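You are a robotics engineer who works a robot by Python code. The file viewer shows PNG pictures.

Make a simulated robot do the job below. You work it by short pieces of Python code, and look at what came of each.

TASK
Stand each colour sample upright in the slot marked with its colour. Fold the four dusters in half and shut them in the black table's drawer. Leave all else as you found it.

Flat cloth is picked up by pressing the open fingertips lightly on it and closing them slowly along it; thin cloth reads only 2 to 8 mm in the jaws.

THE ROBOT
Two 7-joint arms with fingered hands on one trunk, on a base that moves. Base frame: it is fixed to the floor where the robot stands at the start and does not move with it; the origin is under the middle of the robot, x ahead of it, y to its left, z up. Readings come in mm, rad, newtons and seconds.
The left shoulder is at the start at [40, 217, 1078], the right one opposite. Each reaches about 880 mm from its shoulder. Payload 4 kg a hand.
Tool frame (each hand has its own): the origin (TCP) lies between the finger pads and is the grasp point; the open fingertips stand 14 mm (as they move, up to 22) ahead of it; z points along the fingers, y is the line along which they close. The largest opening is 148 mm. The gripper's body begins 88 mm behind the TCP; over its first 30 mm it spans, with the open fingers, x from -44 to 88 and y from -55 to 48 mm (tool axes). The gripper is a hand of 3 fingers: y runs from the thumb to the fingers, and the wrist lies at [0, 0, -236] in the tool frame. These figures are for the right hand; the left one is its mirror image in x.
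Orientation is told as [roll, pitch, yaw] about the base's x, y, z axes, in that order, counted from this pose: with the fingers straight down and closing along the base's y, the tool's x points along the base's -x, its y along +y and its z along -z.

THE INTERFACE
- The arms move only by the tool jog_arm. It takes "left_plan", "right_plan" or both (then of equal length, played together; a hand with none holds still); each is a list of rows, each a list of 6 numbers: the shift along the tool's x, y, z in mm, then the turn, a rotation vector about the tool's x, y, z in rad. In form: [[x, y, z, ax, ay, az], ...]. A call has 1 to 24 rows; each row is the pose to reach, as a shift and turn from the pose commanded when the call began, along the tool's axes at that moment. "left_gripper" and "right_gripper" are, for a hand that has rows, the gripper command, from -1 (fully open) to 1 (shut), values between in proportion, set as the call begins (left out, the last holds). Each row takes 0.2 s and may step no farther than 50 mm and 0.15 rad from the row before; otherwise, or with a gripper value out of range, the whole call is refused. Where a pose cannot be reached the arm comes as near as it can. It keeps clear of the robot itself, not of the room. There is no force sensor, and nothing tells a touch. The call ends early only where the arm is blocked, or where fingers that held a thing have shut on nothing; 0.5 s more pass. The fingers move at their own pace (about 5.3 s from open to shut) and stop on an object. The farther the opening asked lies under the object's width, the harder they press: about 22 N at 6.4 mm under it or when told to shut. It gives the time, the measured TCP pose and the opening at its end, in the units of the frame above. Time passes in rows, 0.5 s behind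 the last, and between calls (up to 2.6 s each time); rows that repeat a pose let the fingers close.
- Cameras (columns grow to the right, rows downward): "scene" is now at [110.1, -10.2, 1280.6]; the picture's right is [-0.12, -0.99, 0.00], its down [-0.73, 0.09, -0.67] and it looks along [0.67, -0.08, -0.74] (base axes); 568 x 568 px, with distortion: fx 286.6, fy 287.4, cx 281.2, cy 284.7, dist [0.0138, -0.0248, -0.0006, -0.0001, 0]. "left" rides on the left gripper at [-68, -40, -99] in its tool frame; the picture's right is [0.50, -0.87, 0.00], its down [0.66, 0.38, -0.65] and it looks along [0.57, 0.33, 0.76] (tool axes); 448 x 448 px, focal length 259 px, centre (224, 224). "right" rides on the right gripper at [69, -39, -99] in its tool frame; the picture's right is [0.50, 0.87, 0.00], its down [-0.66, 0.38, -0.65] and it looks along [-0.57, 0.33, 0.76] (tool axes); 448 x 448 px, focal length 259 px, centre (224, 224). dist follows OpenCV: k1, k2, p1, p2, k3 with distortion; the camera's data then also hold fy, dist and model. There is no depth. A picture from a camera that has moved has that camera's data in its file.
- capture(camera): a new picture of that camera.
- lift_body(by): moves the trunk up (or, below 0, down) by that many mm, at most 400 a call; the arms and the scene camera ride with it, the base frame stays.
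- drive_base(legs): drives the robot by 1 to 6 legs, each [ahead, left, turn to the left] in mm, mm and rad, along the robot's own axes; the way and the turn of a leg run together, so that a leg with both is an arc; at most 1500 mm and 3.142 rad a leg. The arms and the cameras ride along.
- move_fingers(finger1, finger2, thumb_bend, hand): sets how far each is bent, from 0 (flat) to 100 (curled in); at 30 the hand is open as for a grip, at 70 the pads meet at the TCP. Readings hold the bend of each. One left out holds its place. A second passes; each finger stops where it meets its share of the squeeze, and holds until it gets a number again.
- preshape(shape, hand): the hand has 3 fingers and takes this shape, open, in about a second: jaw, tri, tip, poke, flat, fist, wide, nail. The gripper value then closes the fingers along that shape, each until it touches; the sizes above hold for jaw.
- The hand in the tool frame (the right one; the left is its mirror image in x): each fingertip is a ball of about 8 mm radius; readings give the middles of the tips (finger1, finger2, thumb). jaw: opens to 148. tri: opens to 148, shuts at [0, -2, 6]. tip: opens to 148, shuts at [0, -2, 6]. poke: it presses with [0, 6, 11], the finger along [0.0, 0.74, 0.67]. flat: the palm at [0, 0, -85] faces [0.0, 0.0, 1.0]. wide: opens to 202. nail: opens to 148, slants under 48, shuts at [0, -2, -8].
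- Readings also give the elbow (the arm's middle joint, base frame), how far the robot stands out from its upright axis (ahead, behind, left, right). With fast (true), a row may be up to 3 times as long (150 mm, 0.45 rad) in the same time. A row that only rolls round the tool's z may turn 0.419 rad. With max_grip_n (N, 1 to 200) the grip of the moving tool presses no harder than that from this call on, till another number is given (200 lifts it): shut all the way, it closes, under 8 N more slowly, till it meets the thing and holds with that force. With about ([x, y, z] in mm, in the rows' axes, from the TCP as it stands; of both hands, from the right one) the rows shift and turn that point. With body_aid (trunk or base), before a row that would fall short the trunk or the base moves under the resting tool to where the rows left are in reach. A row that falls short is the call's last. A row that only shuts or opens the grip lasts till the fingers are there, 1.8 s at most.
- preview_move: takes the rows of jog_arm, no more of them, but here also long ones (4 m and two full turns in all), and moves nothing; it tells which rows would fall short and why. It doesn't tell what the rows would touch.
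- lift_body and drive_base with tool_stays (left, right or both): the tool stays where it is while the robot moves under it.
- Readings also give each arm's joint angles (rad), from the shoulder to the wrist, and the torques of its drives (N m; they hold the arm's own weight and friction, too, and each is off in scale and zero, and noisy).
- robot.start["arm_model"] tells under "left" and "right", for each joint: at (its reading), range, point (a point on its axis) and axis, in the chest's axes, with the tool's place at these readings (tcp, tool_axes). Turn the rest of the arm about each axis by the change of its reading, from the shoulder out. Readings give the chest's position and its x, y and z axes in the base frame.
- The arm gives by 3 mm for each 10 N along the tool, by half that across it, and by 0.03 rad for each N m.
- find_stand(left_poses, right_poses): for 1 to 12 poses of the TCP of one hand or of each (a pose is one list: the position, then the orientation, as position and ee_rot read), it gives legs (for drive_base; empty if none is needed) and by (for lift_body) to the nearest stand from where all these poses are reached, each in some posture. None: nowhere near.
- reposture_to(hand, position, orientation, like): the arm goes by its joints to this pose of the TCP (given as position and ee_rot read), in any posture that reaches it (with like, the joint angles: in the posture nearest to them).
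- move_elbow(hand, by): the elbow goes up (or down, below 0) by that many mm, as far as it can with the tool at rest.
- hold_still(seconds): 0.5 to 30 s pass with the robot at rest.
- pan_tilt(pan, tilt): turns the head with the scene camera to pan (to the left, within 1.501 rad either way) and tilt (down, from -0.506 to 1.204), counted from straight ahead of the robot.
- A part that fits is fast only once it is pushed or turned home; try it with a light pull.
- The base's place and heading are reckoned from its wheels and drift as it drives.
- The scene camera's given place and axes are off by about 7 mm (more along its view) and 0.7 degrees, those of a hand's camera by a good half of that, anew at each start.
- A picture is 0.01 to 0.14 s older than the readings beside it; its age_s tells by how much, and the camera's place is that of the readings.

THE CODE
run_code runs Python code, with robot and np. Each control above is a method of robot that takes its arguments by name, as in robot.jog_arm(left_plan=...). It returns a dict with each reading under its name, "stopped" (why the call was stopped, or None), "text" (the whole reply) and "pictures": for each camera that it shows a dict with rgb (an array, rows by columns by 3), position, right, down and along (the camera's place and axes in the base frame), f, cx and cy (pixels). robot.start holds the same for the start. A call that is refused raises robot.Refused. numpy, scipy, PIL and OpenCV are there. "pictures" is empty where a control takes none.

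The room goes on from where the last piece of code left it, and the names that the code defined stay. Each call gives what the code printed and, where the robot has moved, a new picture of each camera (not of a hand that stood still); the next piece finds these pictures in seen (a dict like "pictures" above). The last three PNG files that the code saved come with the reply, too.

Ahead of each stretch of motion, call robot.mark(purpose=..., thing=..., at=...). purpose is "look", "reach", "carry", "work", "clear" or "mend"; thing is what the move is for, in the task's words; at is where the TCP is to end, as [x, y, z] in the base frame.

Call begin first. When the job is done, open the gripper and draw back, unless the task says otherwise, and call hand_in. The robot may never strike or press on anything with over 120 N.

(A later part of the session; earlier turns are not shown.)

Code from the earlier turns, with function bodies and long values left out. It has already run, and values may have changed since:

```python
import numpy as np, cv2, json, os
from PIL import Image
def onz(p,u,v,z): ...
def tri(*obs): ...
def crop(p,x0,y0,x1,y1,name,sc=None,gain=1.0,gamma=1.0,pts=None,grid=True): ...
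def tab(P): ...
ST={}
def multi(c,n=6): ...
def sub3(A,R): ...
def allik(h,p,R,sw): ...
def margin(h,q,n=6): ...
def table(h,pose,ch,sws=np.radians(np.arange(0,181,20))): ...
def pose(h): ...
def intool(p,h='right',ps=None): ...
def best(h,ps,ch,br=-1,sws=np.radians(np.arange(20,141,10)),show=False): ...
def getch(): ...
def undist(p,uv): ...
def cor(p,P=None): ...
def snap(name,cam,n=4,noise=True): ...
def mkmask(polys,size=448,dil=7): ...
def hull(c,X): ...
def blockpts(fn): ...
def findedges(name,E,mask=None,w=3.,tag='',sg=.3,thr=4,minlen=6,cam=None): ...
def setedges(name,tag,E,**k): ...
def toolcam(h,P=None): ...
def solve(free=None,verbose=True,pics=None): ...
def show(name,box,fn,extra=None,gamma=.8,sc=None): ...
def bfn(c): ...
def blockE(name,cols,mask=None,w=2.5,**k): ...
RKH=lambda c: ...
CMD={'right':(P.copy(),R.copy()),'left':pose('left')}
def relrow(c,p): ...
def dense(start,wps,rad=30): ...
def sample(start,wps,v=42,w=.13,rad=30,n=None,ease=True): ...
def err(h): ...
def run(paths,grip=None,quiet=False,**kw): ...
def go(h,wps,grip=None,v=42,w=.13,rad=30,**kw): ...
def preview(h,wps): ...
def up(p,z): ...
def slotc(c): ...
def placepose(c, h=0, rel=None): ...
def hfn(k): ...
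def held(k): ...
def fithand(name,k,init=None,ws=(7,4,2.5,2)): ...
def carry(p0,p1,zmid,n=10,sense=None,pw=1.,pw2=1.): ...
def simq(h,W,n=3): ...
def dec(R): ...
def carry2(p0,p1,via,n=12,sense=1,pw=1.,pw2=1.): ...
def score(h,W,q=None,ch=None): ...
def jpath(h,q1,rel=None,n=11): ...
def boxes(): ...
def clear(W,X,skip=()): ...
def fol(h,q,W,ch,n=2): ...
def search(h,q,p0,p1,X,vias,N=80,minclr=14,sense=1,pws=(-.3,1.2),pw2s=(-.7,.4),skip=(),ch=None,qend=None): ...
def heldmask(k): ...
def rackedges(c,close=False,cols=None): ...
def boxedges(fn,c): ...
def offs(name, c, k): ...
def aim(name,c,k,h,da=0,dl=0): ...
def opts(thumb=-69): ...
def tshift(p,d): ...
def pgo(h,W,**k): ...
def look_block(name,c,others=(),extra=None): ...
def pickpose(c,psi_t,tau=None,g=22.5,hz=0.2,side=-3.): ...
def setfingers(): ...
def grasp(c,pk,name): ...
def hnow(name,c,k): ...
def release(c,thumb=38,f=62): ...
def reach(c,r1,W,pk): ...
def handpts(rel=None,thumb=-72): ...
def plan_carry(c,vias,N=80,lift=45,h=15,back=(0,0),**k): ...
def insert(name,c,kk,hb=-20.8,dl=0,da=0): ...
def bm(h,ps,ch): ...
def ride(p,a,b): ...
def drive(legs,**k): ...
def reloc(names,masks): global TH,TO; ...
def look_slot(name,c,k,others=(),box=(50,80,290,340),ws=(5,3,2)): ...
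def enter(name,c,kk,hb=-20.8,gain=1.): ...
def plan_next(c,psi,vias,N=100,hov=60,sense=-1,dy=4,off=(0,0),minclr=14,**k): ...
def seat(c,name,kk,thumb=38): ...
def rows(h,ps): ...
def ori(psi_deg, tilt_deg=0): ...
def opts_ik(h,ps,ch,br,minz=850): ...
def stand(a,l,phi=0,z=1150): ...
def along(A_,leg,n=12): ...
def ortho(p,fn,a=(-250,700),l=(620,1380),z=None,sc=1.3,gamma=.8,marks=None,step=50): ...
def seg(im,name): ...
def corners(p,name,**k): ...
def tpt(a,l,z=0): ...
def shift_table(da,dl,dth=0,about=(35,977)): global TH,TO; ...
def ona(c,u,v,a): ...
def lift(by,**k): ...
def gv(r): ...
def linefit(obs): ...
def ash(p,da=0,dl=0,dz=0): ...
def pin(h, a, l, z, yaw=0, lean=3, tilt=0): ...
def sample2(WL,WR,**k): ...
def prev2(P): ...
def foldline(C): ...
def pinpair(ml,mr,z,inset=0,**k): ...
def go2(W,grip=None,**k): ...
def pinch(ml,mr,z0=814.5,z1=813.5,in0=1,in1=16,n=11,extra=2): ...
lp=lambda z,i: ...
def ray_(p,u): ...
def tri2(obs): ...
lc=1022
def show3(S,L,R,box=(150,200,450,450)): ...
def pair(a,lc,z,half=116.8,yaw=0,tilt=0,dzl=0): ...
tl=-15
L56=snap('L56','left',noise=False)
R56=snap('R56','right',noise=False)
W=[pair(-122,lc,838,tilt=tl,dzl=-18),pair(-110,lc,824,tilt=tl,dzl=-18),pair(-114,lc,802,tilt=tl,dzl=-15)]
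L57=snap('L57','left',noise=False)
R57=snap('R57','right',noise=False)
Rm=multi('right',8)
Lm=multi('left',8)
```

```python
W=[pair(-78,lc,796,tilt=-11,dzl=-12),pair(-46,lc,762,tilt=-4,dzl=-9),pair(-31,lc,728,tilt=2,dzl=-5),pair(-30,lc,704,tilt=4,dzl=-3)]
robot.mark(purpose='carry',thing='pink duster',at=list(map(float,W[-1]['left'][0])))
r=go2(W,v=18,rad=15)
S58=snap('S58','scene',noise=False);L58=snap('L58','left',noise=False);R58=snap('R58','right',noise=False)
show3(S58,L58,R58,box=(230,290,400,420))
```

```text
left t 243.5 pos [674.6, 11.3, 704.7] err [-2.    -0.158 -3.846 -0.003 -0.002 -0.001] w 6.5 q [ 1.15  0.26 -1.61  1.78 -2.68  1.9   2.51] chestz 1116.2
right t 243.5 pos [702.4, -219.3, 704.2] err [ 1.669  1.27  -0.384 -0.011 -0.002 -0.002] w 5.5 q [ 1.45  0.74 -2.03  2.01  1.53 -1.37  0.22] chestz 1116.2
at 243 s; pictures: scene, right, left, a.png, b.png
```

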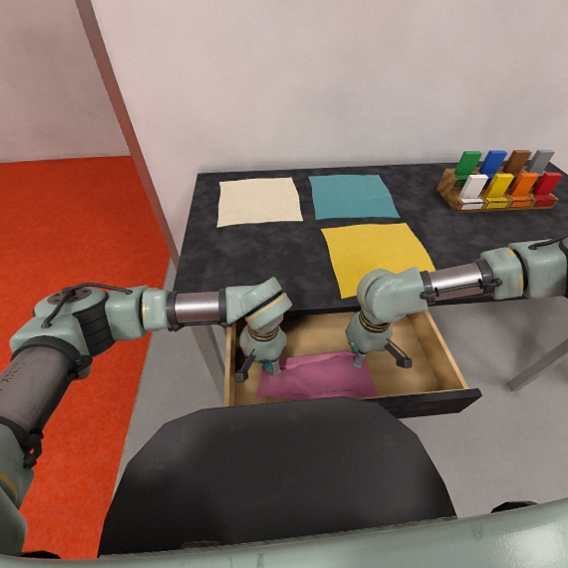

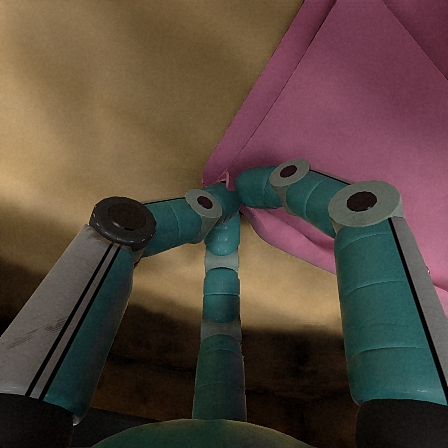

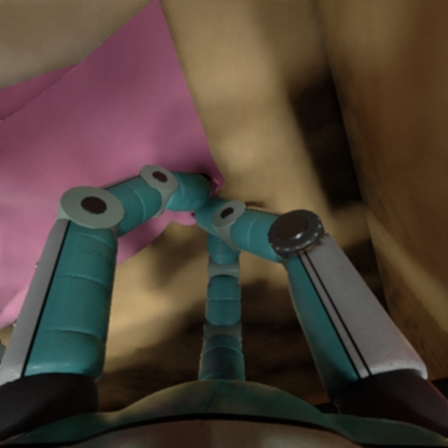

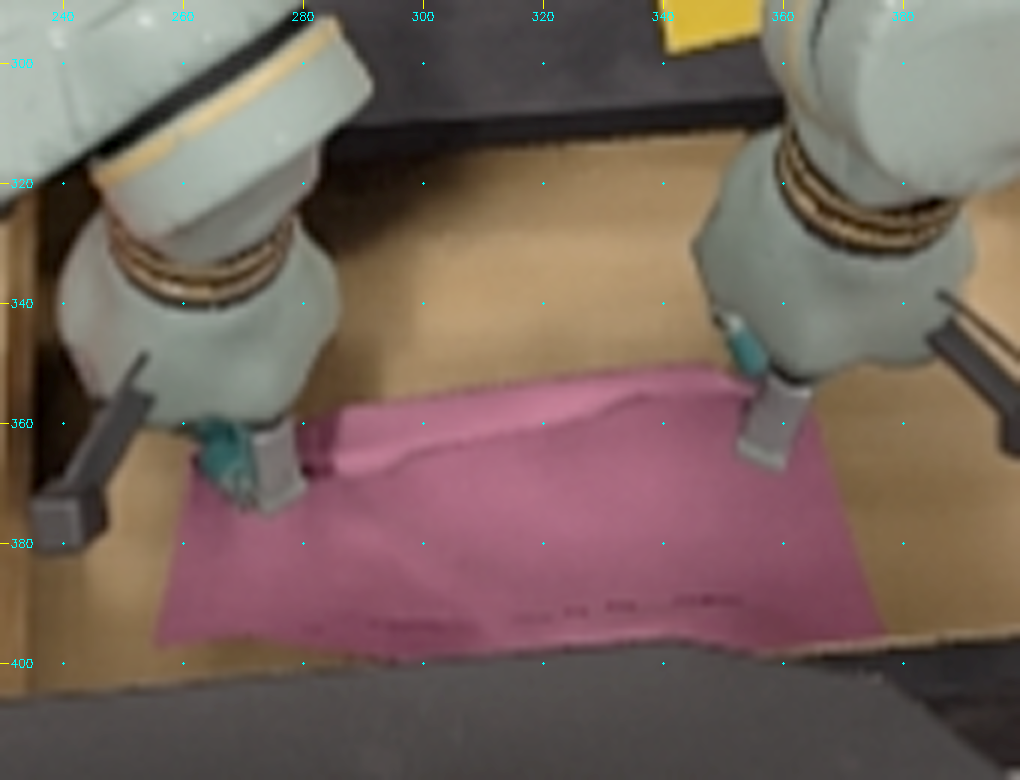

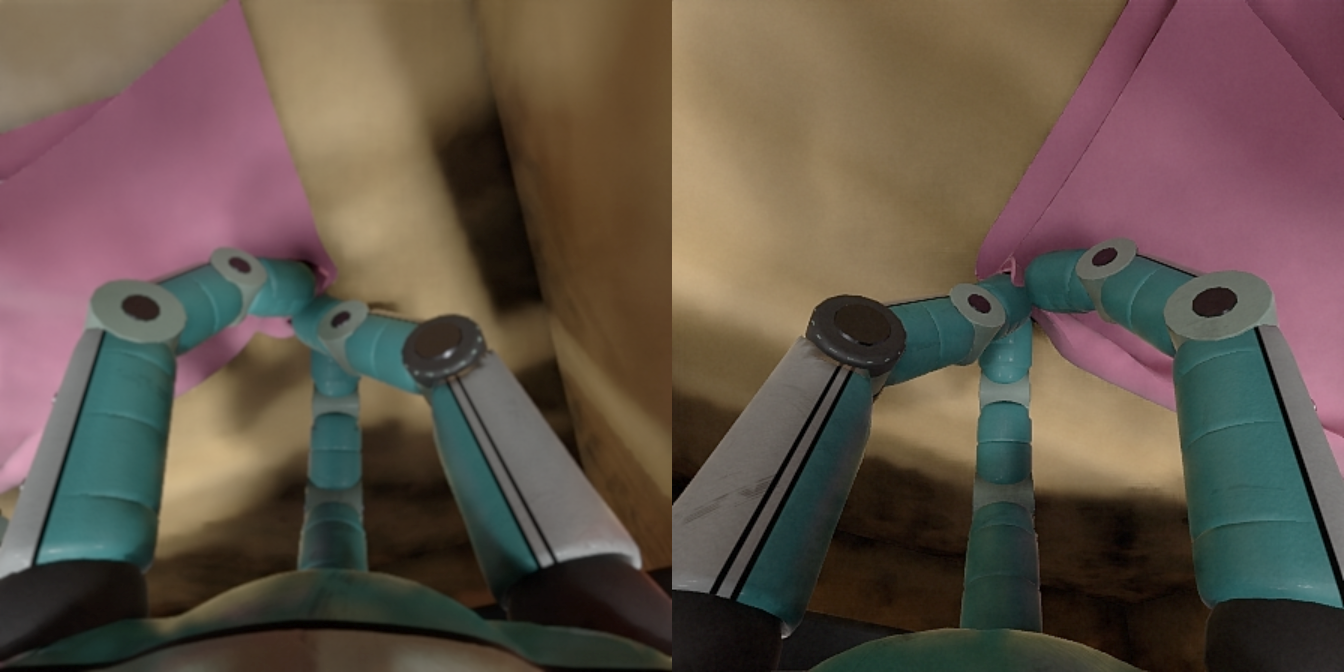

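```python
for p,n in((S58,'/tmp/o1.png'),(R58,'/tmp/o2.png'),(L58,'/tmp/o3.png')): ortho(p,n,a=(-170,30),l=(850,1220),z=688,sc=2.4,step=50,gamma=.6)
Image.fromarray(np.vstack([np.array(Image.open(n)) for n in('/tmp/o1.png','/tmp/o2.png','/tmp/o3.png')])).save('b.png')
```

```text
at 243 s; pictures: o2.png, o3.png, b.png
```

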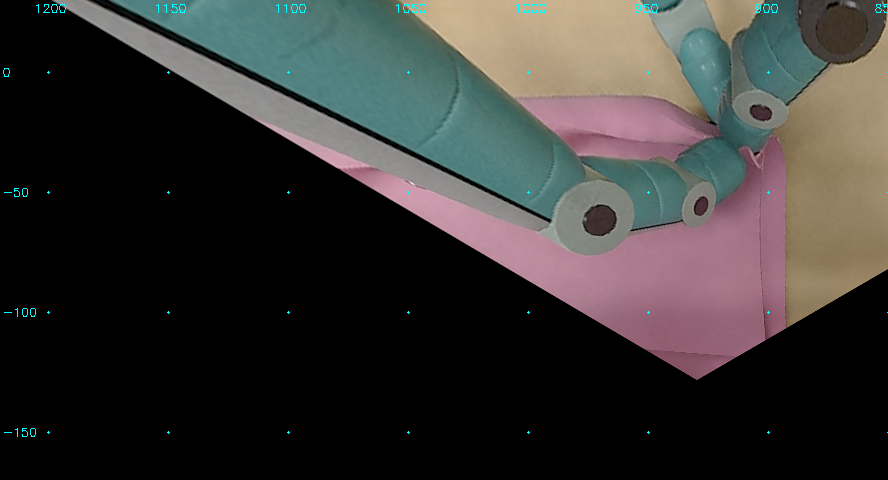

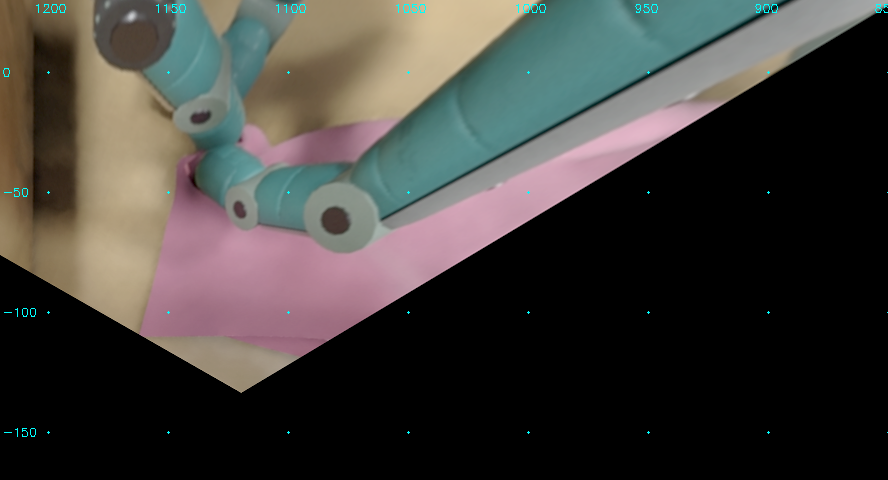

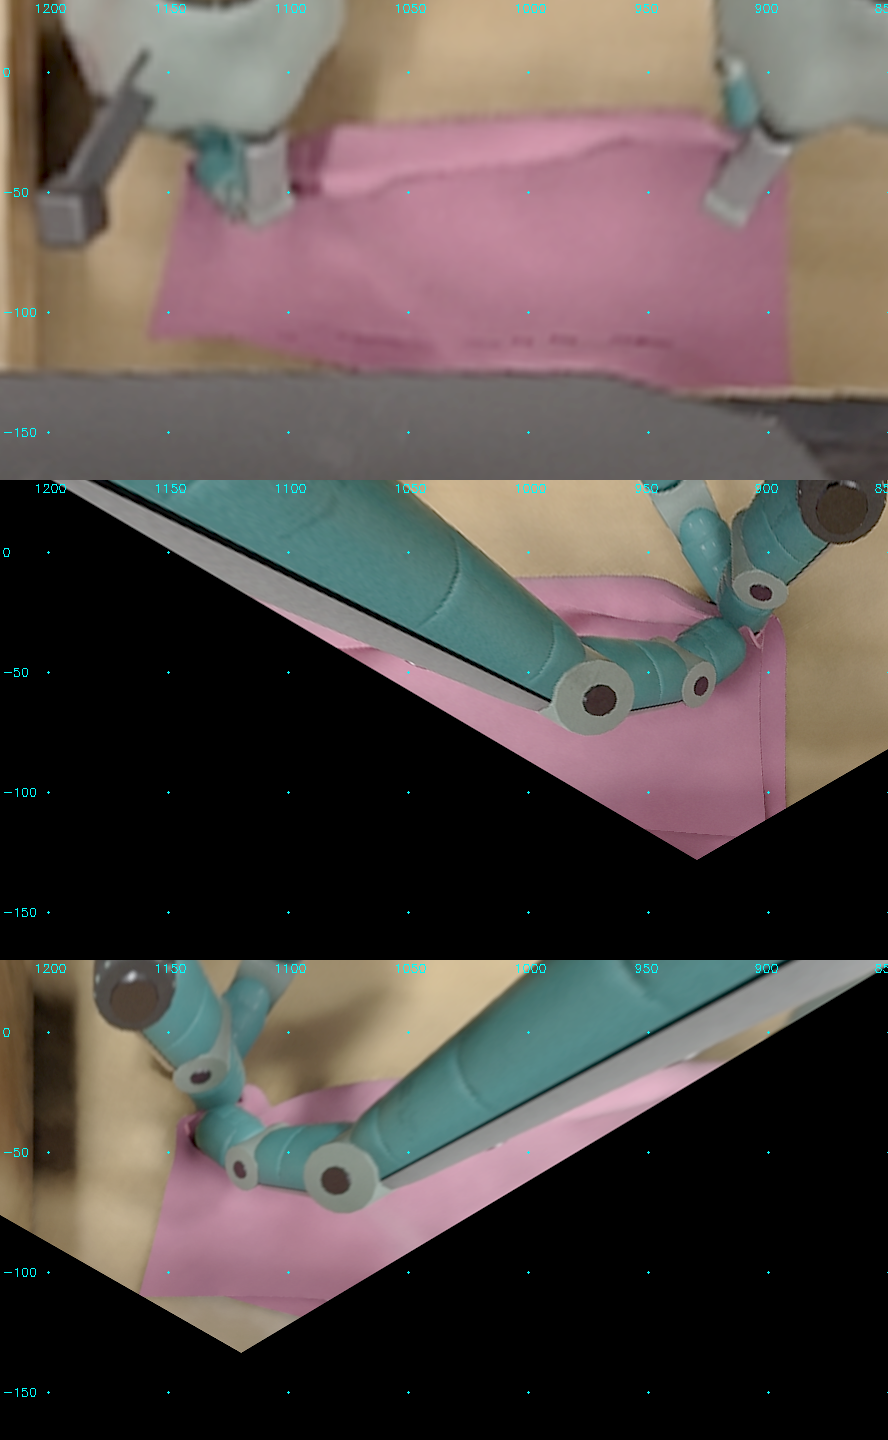

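```python
W=[pair(-55,lc,770,tilt=0,dzl=-6),pair(-105,lc,868,tilt=-10,dzl=-12),pair(-150,lc,872,tilt=-15,dzl=-15)]
robot.mark(purpose='mend',thing='pink duster',at=list(map(float,W[-1]['left'][0])))
r=go2(W,v=30,rad=30)
S59=snap('S59','scene',noise=False);L59=snap('L59','left',noise=False);R59=snap('R59','right',noise=False)
crop(L59,140,110,320,280,'a.png',gamma=.6);crop(R59,140,110,320,280,'b.png',gamma=.7)
```

```text
left t 245.8 pos [555.4, -2.8, 859.2] err [-2.786 -0.008 -1.533  0.005  0.004  0.001] w 6.5 q [ 1.31  0.24 -1.38  2.08 -2.28  2.26  2.61] chestz 1116.1
right t 245.8 pos [583.7, -236.3, 870.5] err [ 1.12  -1.581  1.939 -0.01  -0.004 -0.001] w 5.3 q [ 1.9   0.82 -2.06  2.33  2.29 -1.58  0.27] chestz 1116.1
at 246 s; pictures: scene, right, left, a.png, b.png
```

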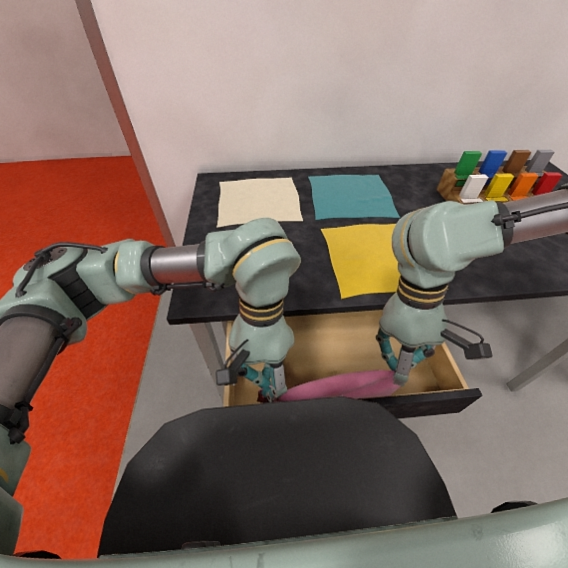

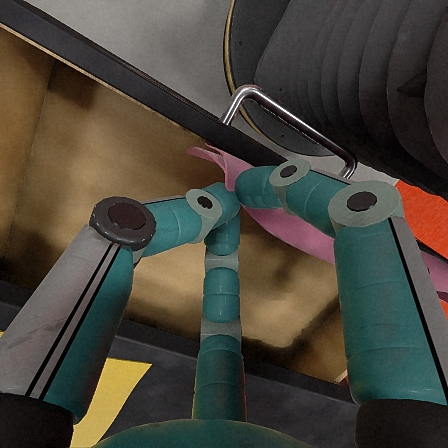

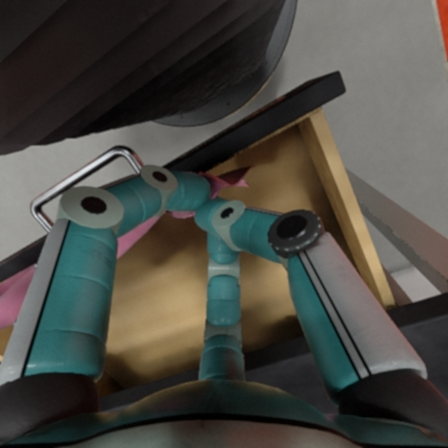

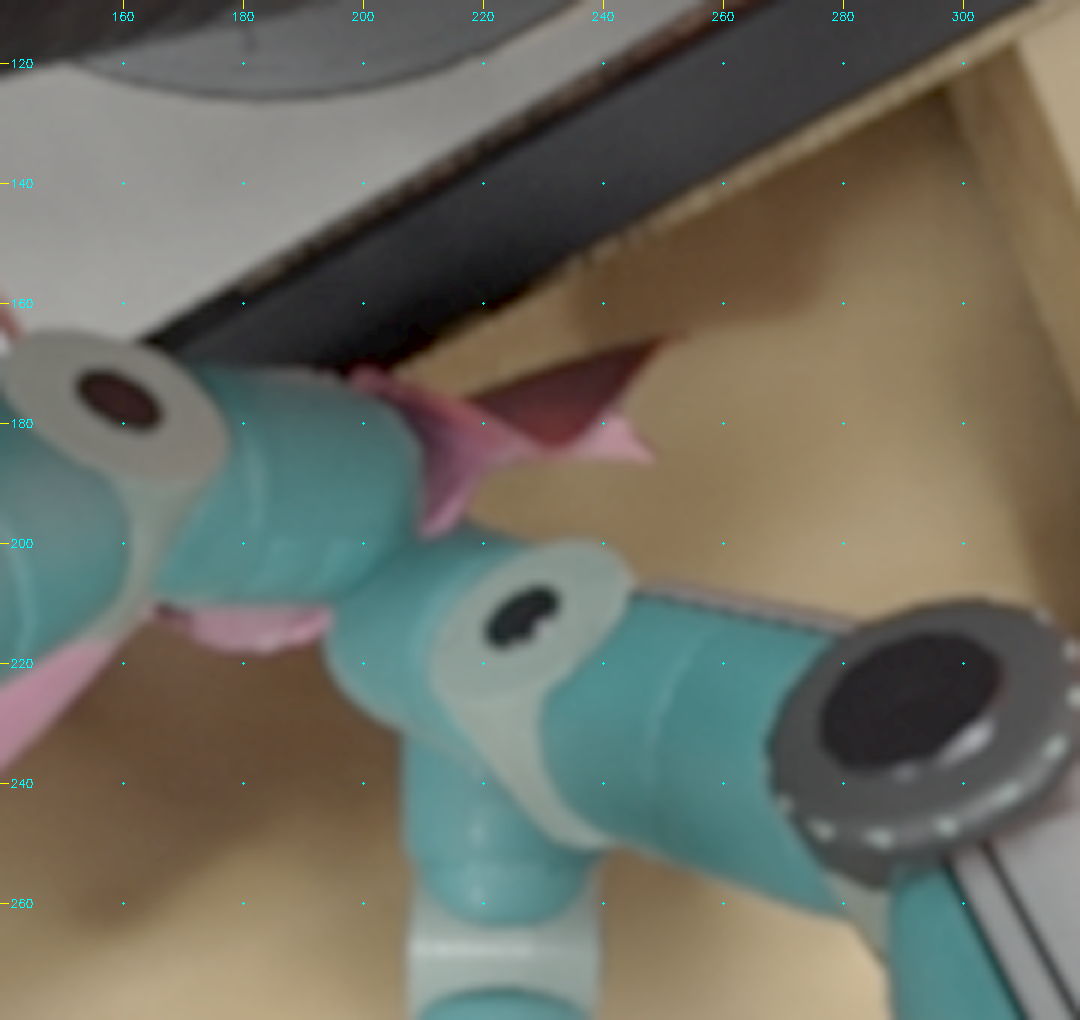

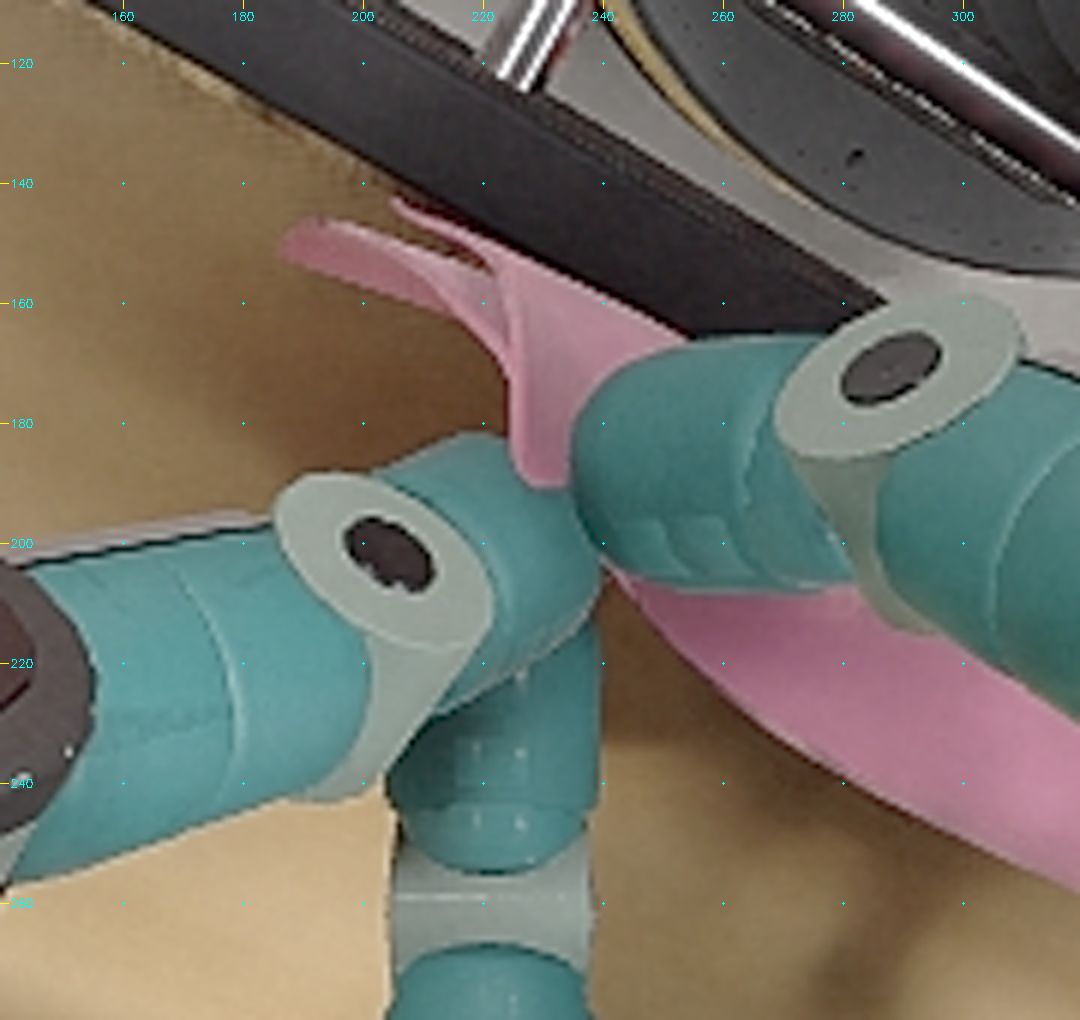

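```python
for z in (710,725):
    print(z,[tab(onz(cor(R59),*u,z)).round().tolist() for u in [(186,152),(193,146),(204,143)]],[tab(onz(cor(L59),*u,z)).round().tolist() for u in [(248,186),(252,166)]])
W=[pair(-156,lc,835,tilt=-15,dzl=-18),pair(-92,lc,820,tilt=-15,dzl=-18)]
robot.mark(purpose='carry',thing='pink duster',at=list(map(float,W[-1]['left'][0])))
P1=sample2([W[0]['left']],[W[0]['right']],v=22)
P={h:P1[h]+sample(W[0][h],[W[1][h]],n=4,ease=False) for h in P1}
if prev2(P): r=run(P)
S60=snap('S60','scene',noise=False);L60=snap('L60','left',noise=False);R60=snap('R60','right',noise=False)
crop(L60,140,90,320,260,'a.png',gamma=.6);crop(R60,140,90,320,260,'b.png',gamma=.7)
```

```text
710 [[-134.0, 887.0, 710.0], [-143.0, 890.0, 710.0], [-151.0, 898.0, 710.0]] [[-116.0, 1136.0, 710.0], [-133.0, 1149.0, 710.0]]
725 [[-137.0, 886.0, 725.0], [-145.0, 889.0, 725.0], [-153.0, 897.0, 725.0]] [[-120.0, 1138.0, 725.0], [-136.0, 1150.0, 725.0]]
left t 248.0 pos [613.2, 4.1, 804.3] err [-2.608 -0.092 -1.68   0.006 -0.002  0.001] w 6.2 q [ 1.28  0.25 -1.47  1.84 -2.32  2.14  2.42] chestz 1116.1
right t 248.0 pos [640.9, -228.7, 818.2] err [ 1.336 -0.72   2.262 -0.01   0.    -0.002] w 5.3 q [ 1.75  0.76 -2.05  2.09  2.21 -1.56  0.12] chestz 1116.1
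at 248 s; pictures: scene, right, left, a.png, b.png
```

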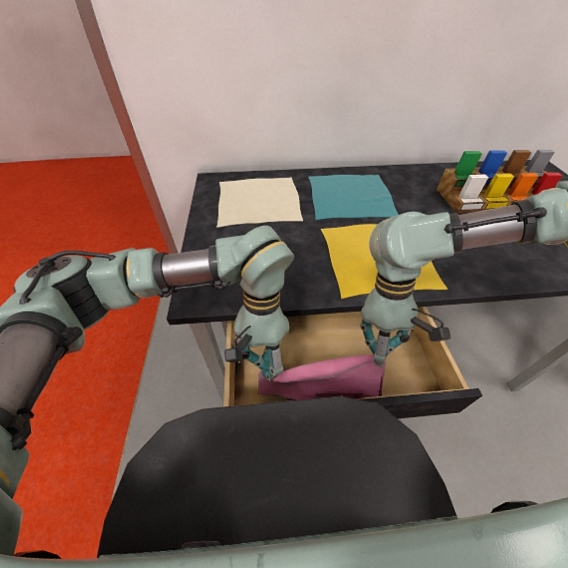

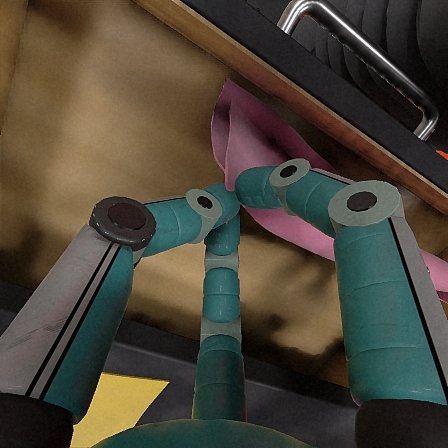

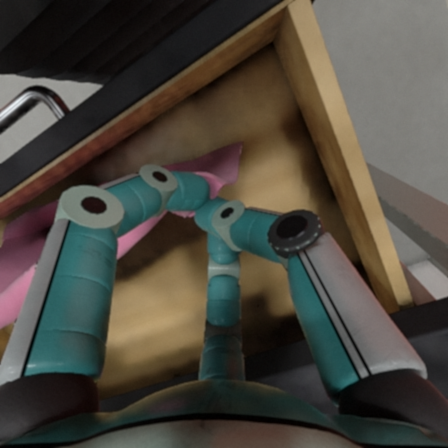

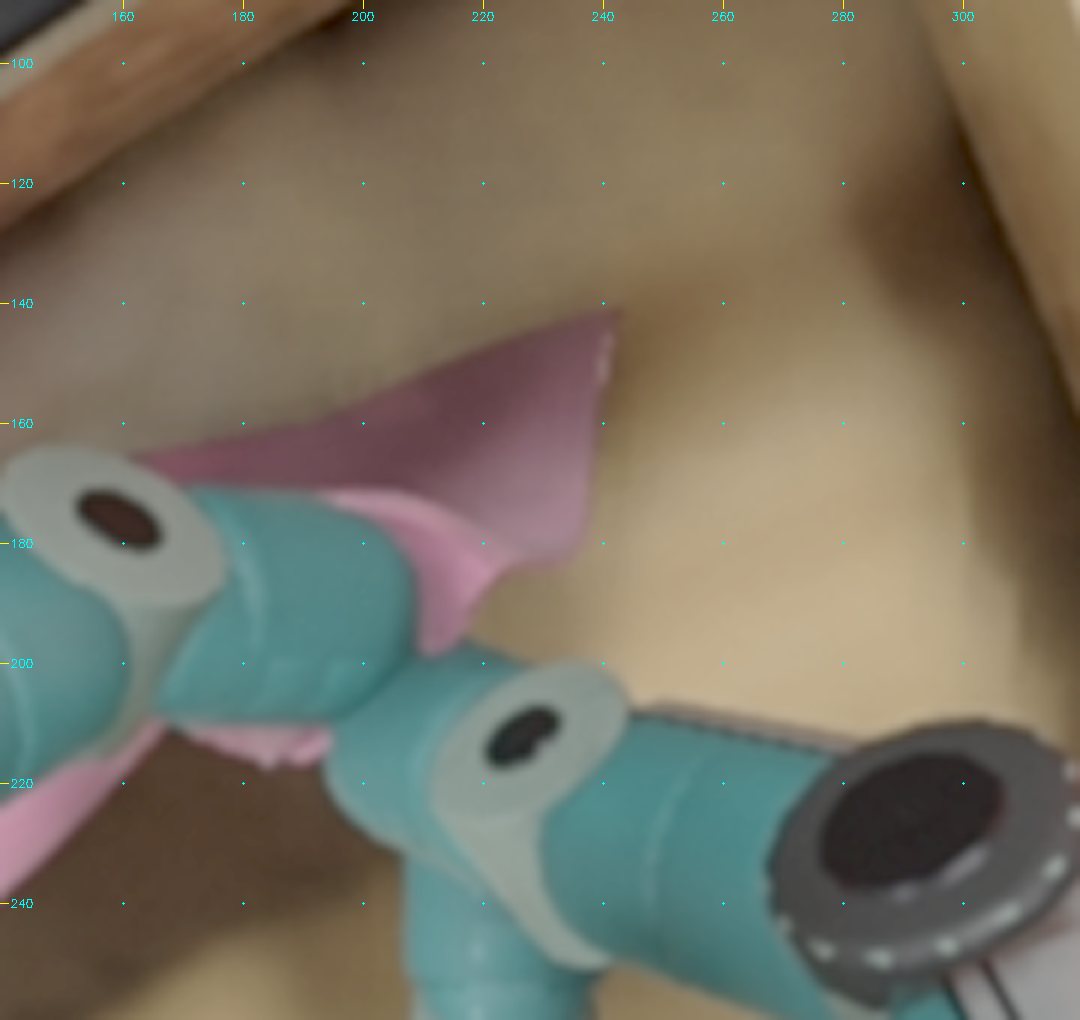

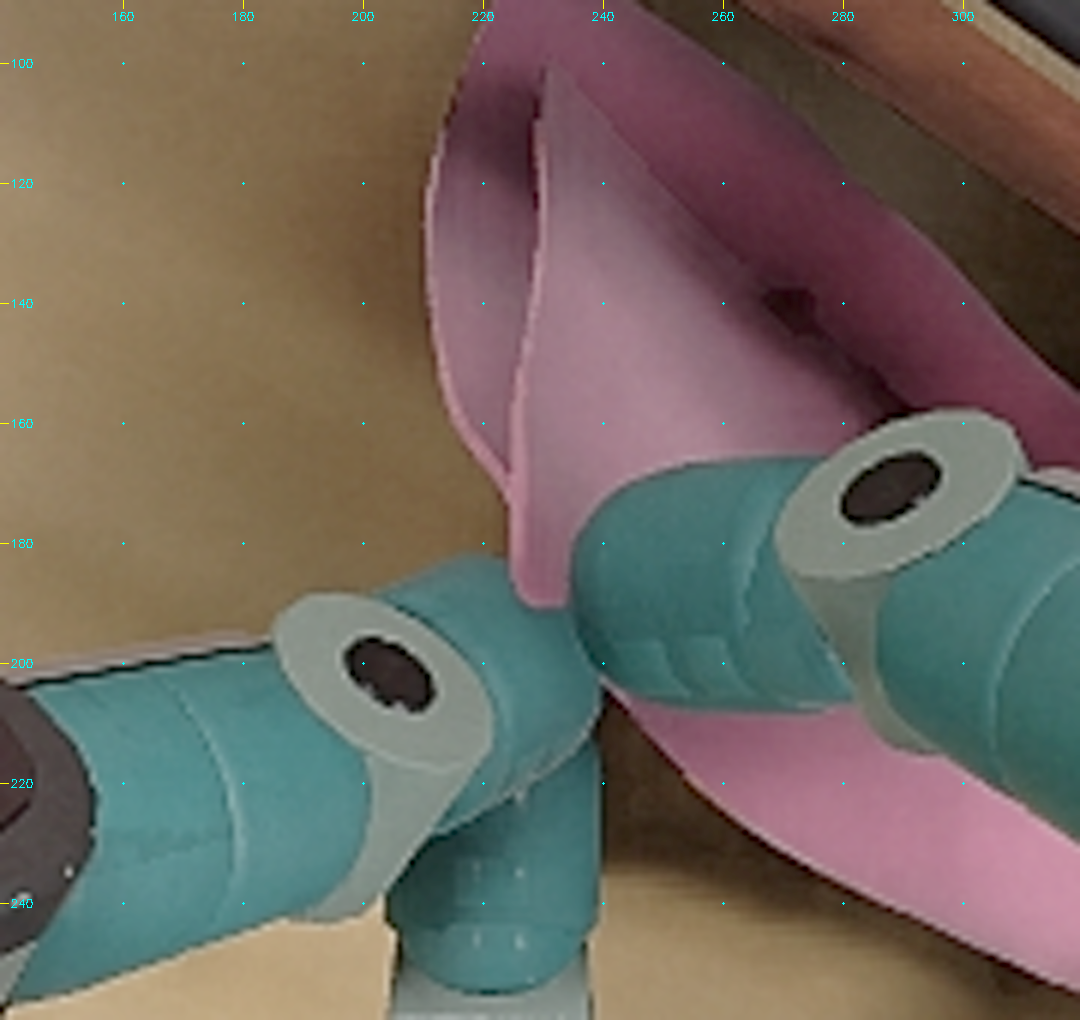

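```python
print('R',[tab(onz(cor(R60),*u,686)).round().tolist() for u in [(226,78),(270,108),(300,137),(320,156)]],[tab(onz(cor(R60),231,100,z)).round().tolist() for z in (700,710)])
X,e=tri((cor(S60),258.5,393),(cor(L60),242.5,141.5));print(tab(X),e,[tab(onz(cor(L60),242.5,141.5,z)).round().tolist() for z in (690,700,710)])
crop(multi('scene',6),240,340,400,410,'a.png',gamma=.7)
crop(multi('left',6),0,120,260,340,'b.png',gamma=.6)
```

```text
R [[-152.0, 888.0, 686.0], [-151.0, 933.0, 686.0], [-145.0, 972.0, 686.0], [-141.0, 1000.0, 686.0]] [[-139.0, 899.0, 700.0], [-139.0, 898.0, 710.0]]
[-103.976 1152.886  689.693] [array([-0.8,  0.6]), array([-1.5,  2.2])] [[-105.0, 1155.0, 690.0], [-106.0, 1156.0, 700.0], [-108.0, 1157.0, 710.0]]
at 248 s; pictures: a.png, b.png
```

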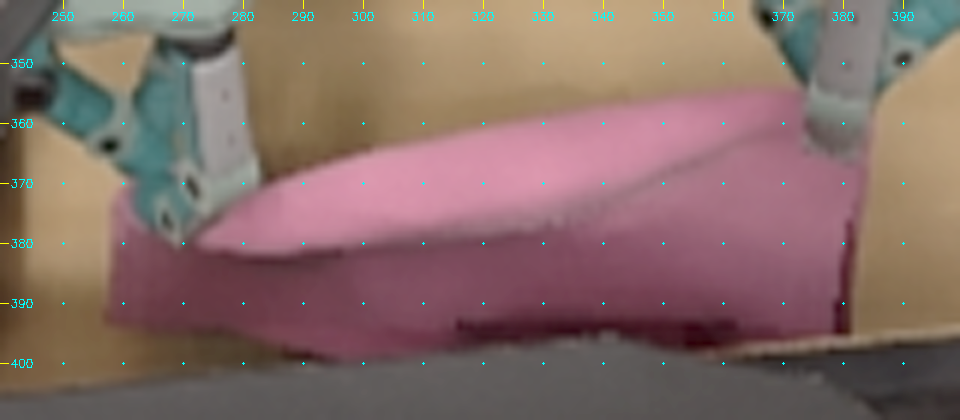

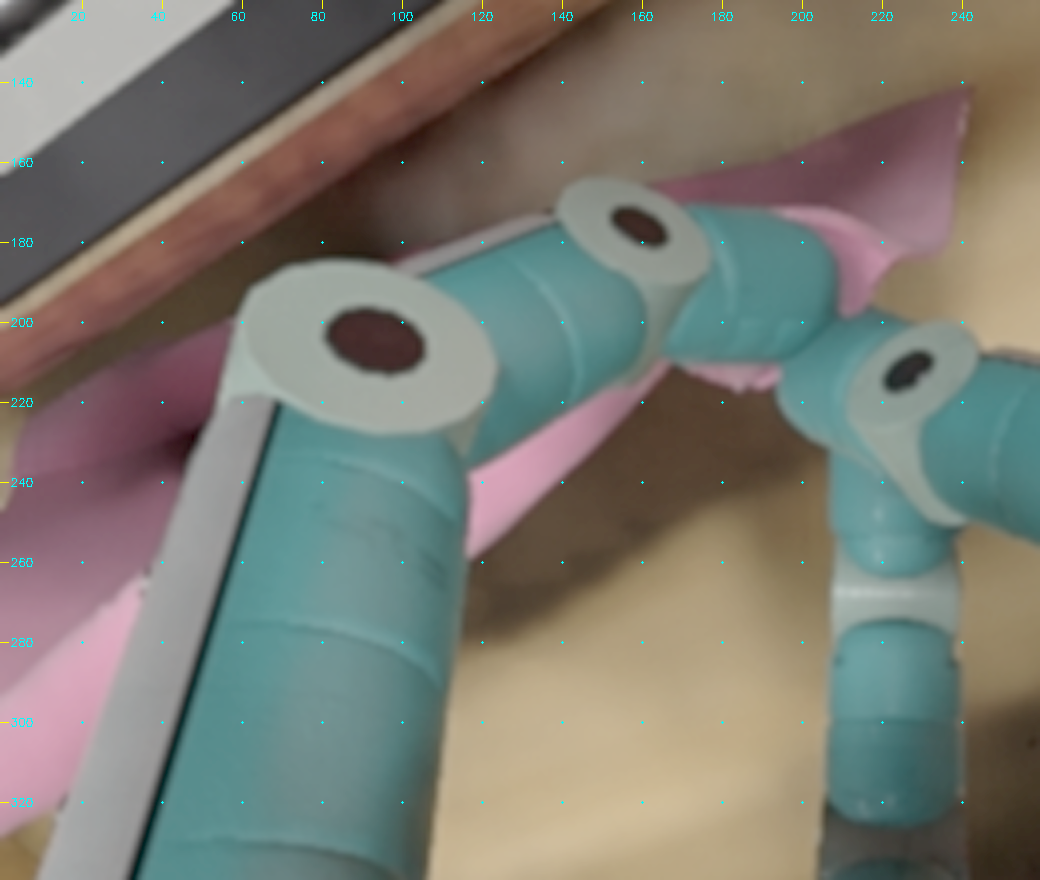

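```python
def pr(aL,zL,aR,zR,lc,tilt=0,D=233.6):
    hl=np.sqrt(D**2-(aL-aR)**2-(zL-zR)**2)/2;yaw=-np.degrees(np.arctan2(aL-aR,2*hl))
    return {'left':pin('left',aL,lc+hl,zL,yaw,tilt=tilt),'right':pin('right',aR,lc-hl,zR,yaw,tilt=tilt)}
W=[pr(-125,811,-110,814,lc,-15),pr(-158,806,-124,806,lc,-15)]
robot.mark(purpose='carry',thing='pink duster',at=list(map(float,W[-1]['left'][0])))
r=go2(W,v=20,rad=15)
S61=snap('S61','scene',noise=False);L61=snap('L61','left',noise=False);R61=snap('R61','right',noise=False)
crop(L61,140,110,320,280,'a.png',gamma=.6);crop(R61,150,80,330,250,'b.png',gamma=.6)
```

```text
left t 249.9 pos [547.9, -5.5, 808.6] err [-2.73   0.221 -1.975  0.005  0.002  0.004] w 6.0 q [ 1.18  0.26 -1.41  2.09 -2.38  2.19  2.75] chestz 1116.2
right t 249.9 pos [609.4, -230.9, 804.6] err [ 1.062 -0.272  1.751 -0.014 -0.002 -0.   ] w 5.3 q [ 1.71  0.76 -2.06  2.2   2.12 -1.56  0.11] chestz 1116.2
at 250 s; pictures: scene, right, left, a.png, b.png
```

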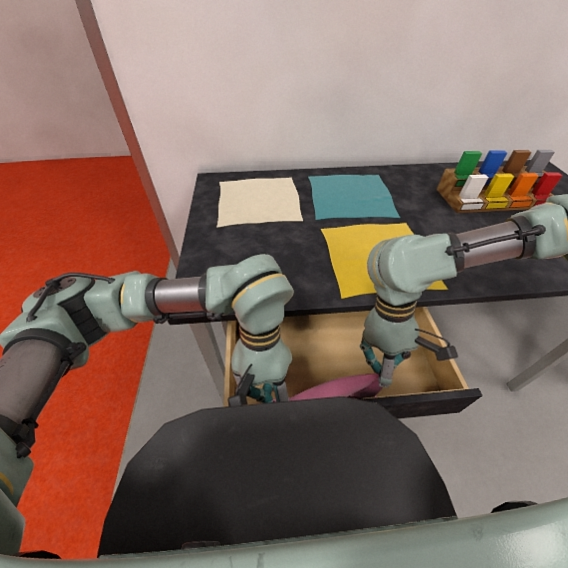

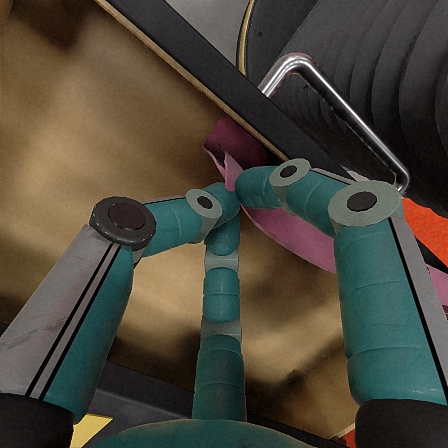

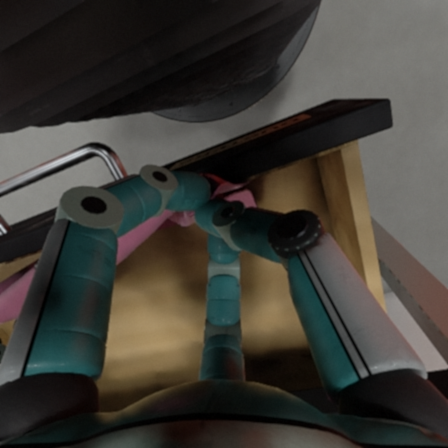

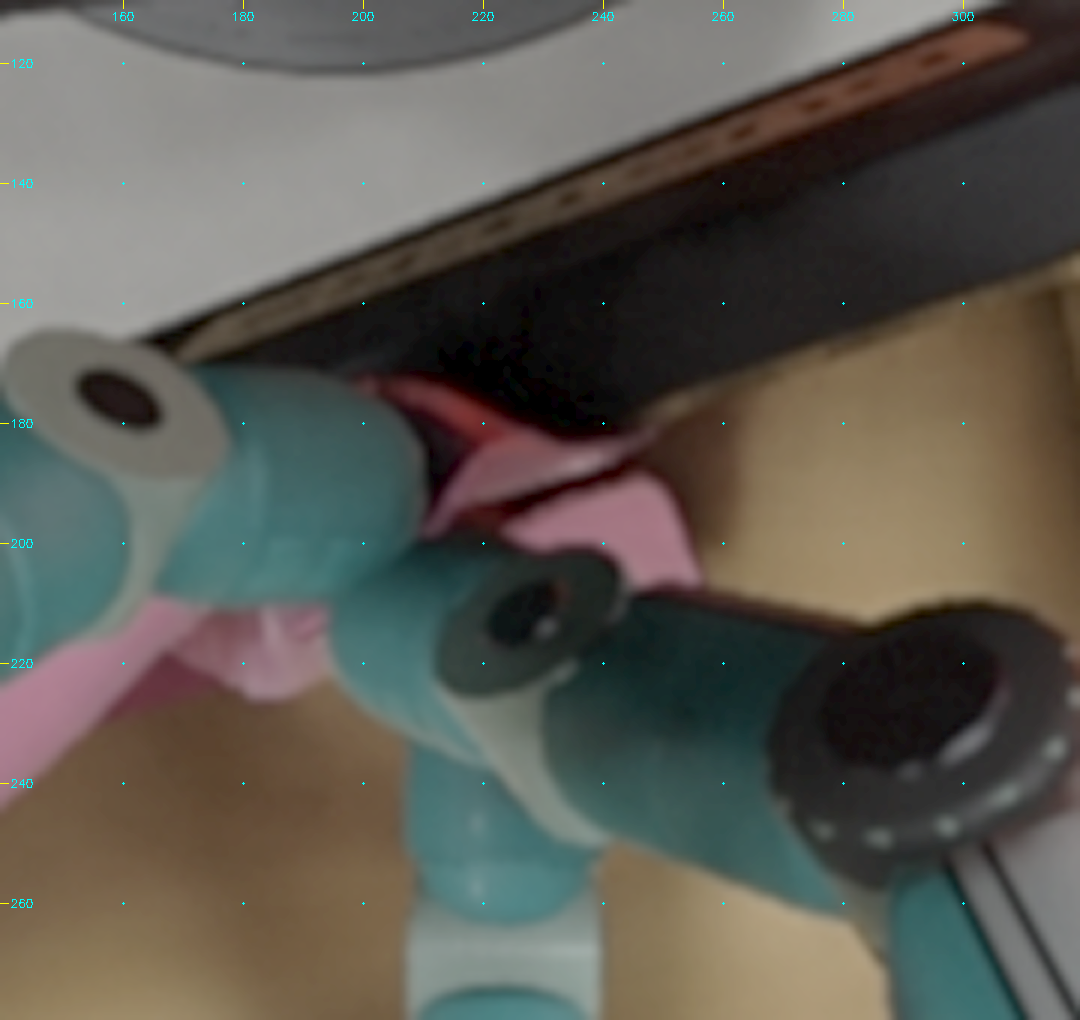

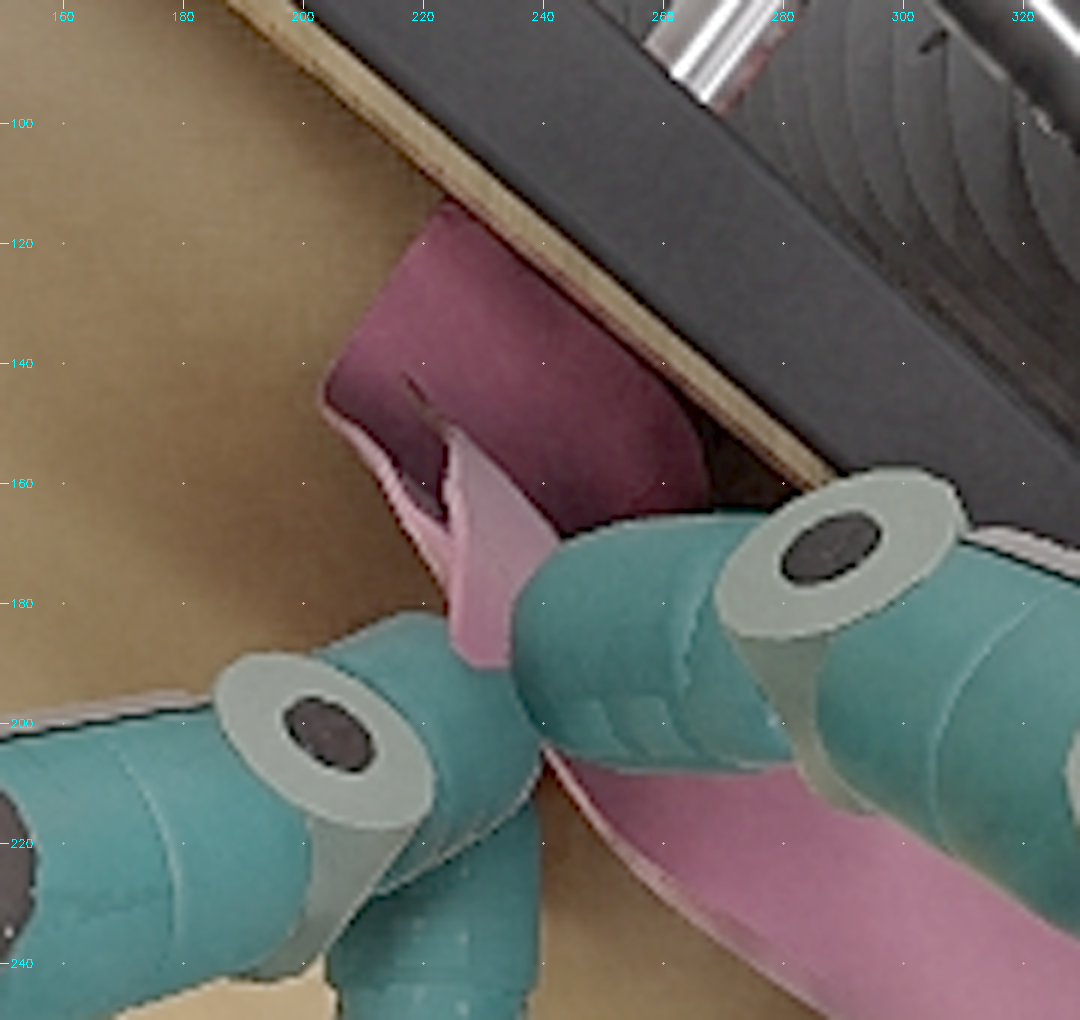

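```python
print([tab(onz(cor(L61),*u,686)).round().tolist() for u in [(248,188),(256,207)]],[tab(onz(cor(R61),*u,690)).round().tolist() for u in [(224,113),(203,146),(217,142)]])
W=[pr(-162,846,-128,822,lc,-15),pr(-160,835,-128,822,lc,-15),pr(-88,818,-92,818,lc,-15)]
robot.mark(purpose='mend',thing='pink duster',at=list(map(float,W[-1]['left'][0])))
P={h:sample(CMD[h],[W[0][h]],n=3)+[W[0][h],W[1][h]]+sample(W[1][h],[W[2][h]],n=5,ease=False) for h in CMD}
if prev2(P): r=run(P)
S62=snap('S62','scene',noise=False);L62=snap('L62','left',noise=False);R62=snap('R62','right',noise=False)
crop(L62,110,70,310,260,'a.png',gamma=.6);crop(S62,240,330,400,410,'b.png',gamma=.7)
```

```text
[[-130.0, 1141.0, 686.0], [-109.0, 1142.0, 686.0]] [[-158.0, 896.0, 690.0], [-127.0, 897.0, 690.0], [-137.0, 905.0, 690.0]]
right t 252.9 pos [640.9, -228.2, 816.6] err [ 1.377 -0.294  1.836 -0.013 -0.002 -0.006] w 5.3 q [ 1.74  0.76 -2.06  2.09  2.2  -1.56  0.12] chestz 1116.1
left t 252.9 pos [617.4, 4.1, 820.2] err [-2.409  0.418 -1.656  0.002  0.004  0.002] w 6.0 q [ 1.32  0.25 -1.47  1.84 -2.28  2.14  2.4 ] chestz 1116.1
at 254 s; pictures: scene, right, left, a.png, b.png
```

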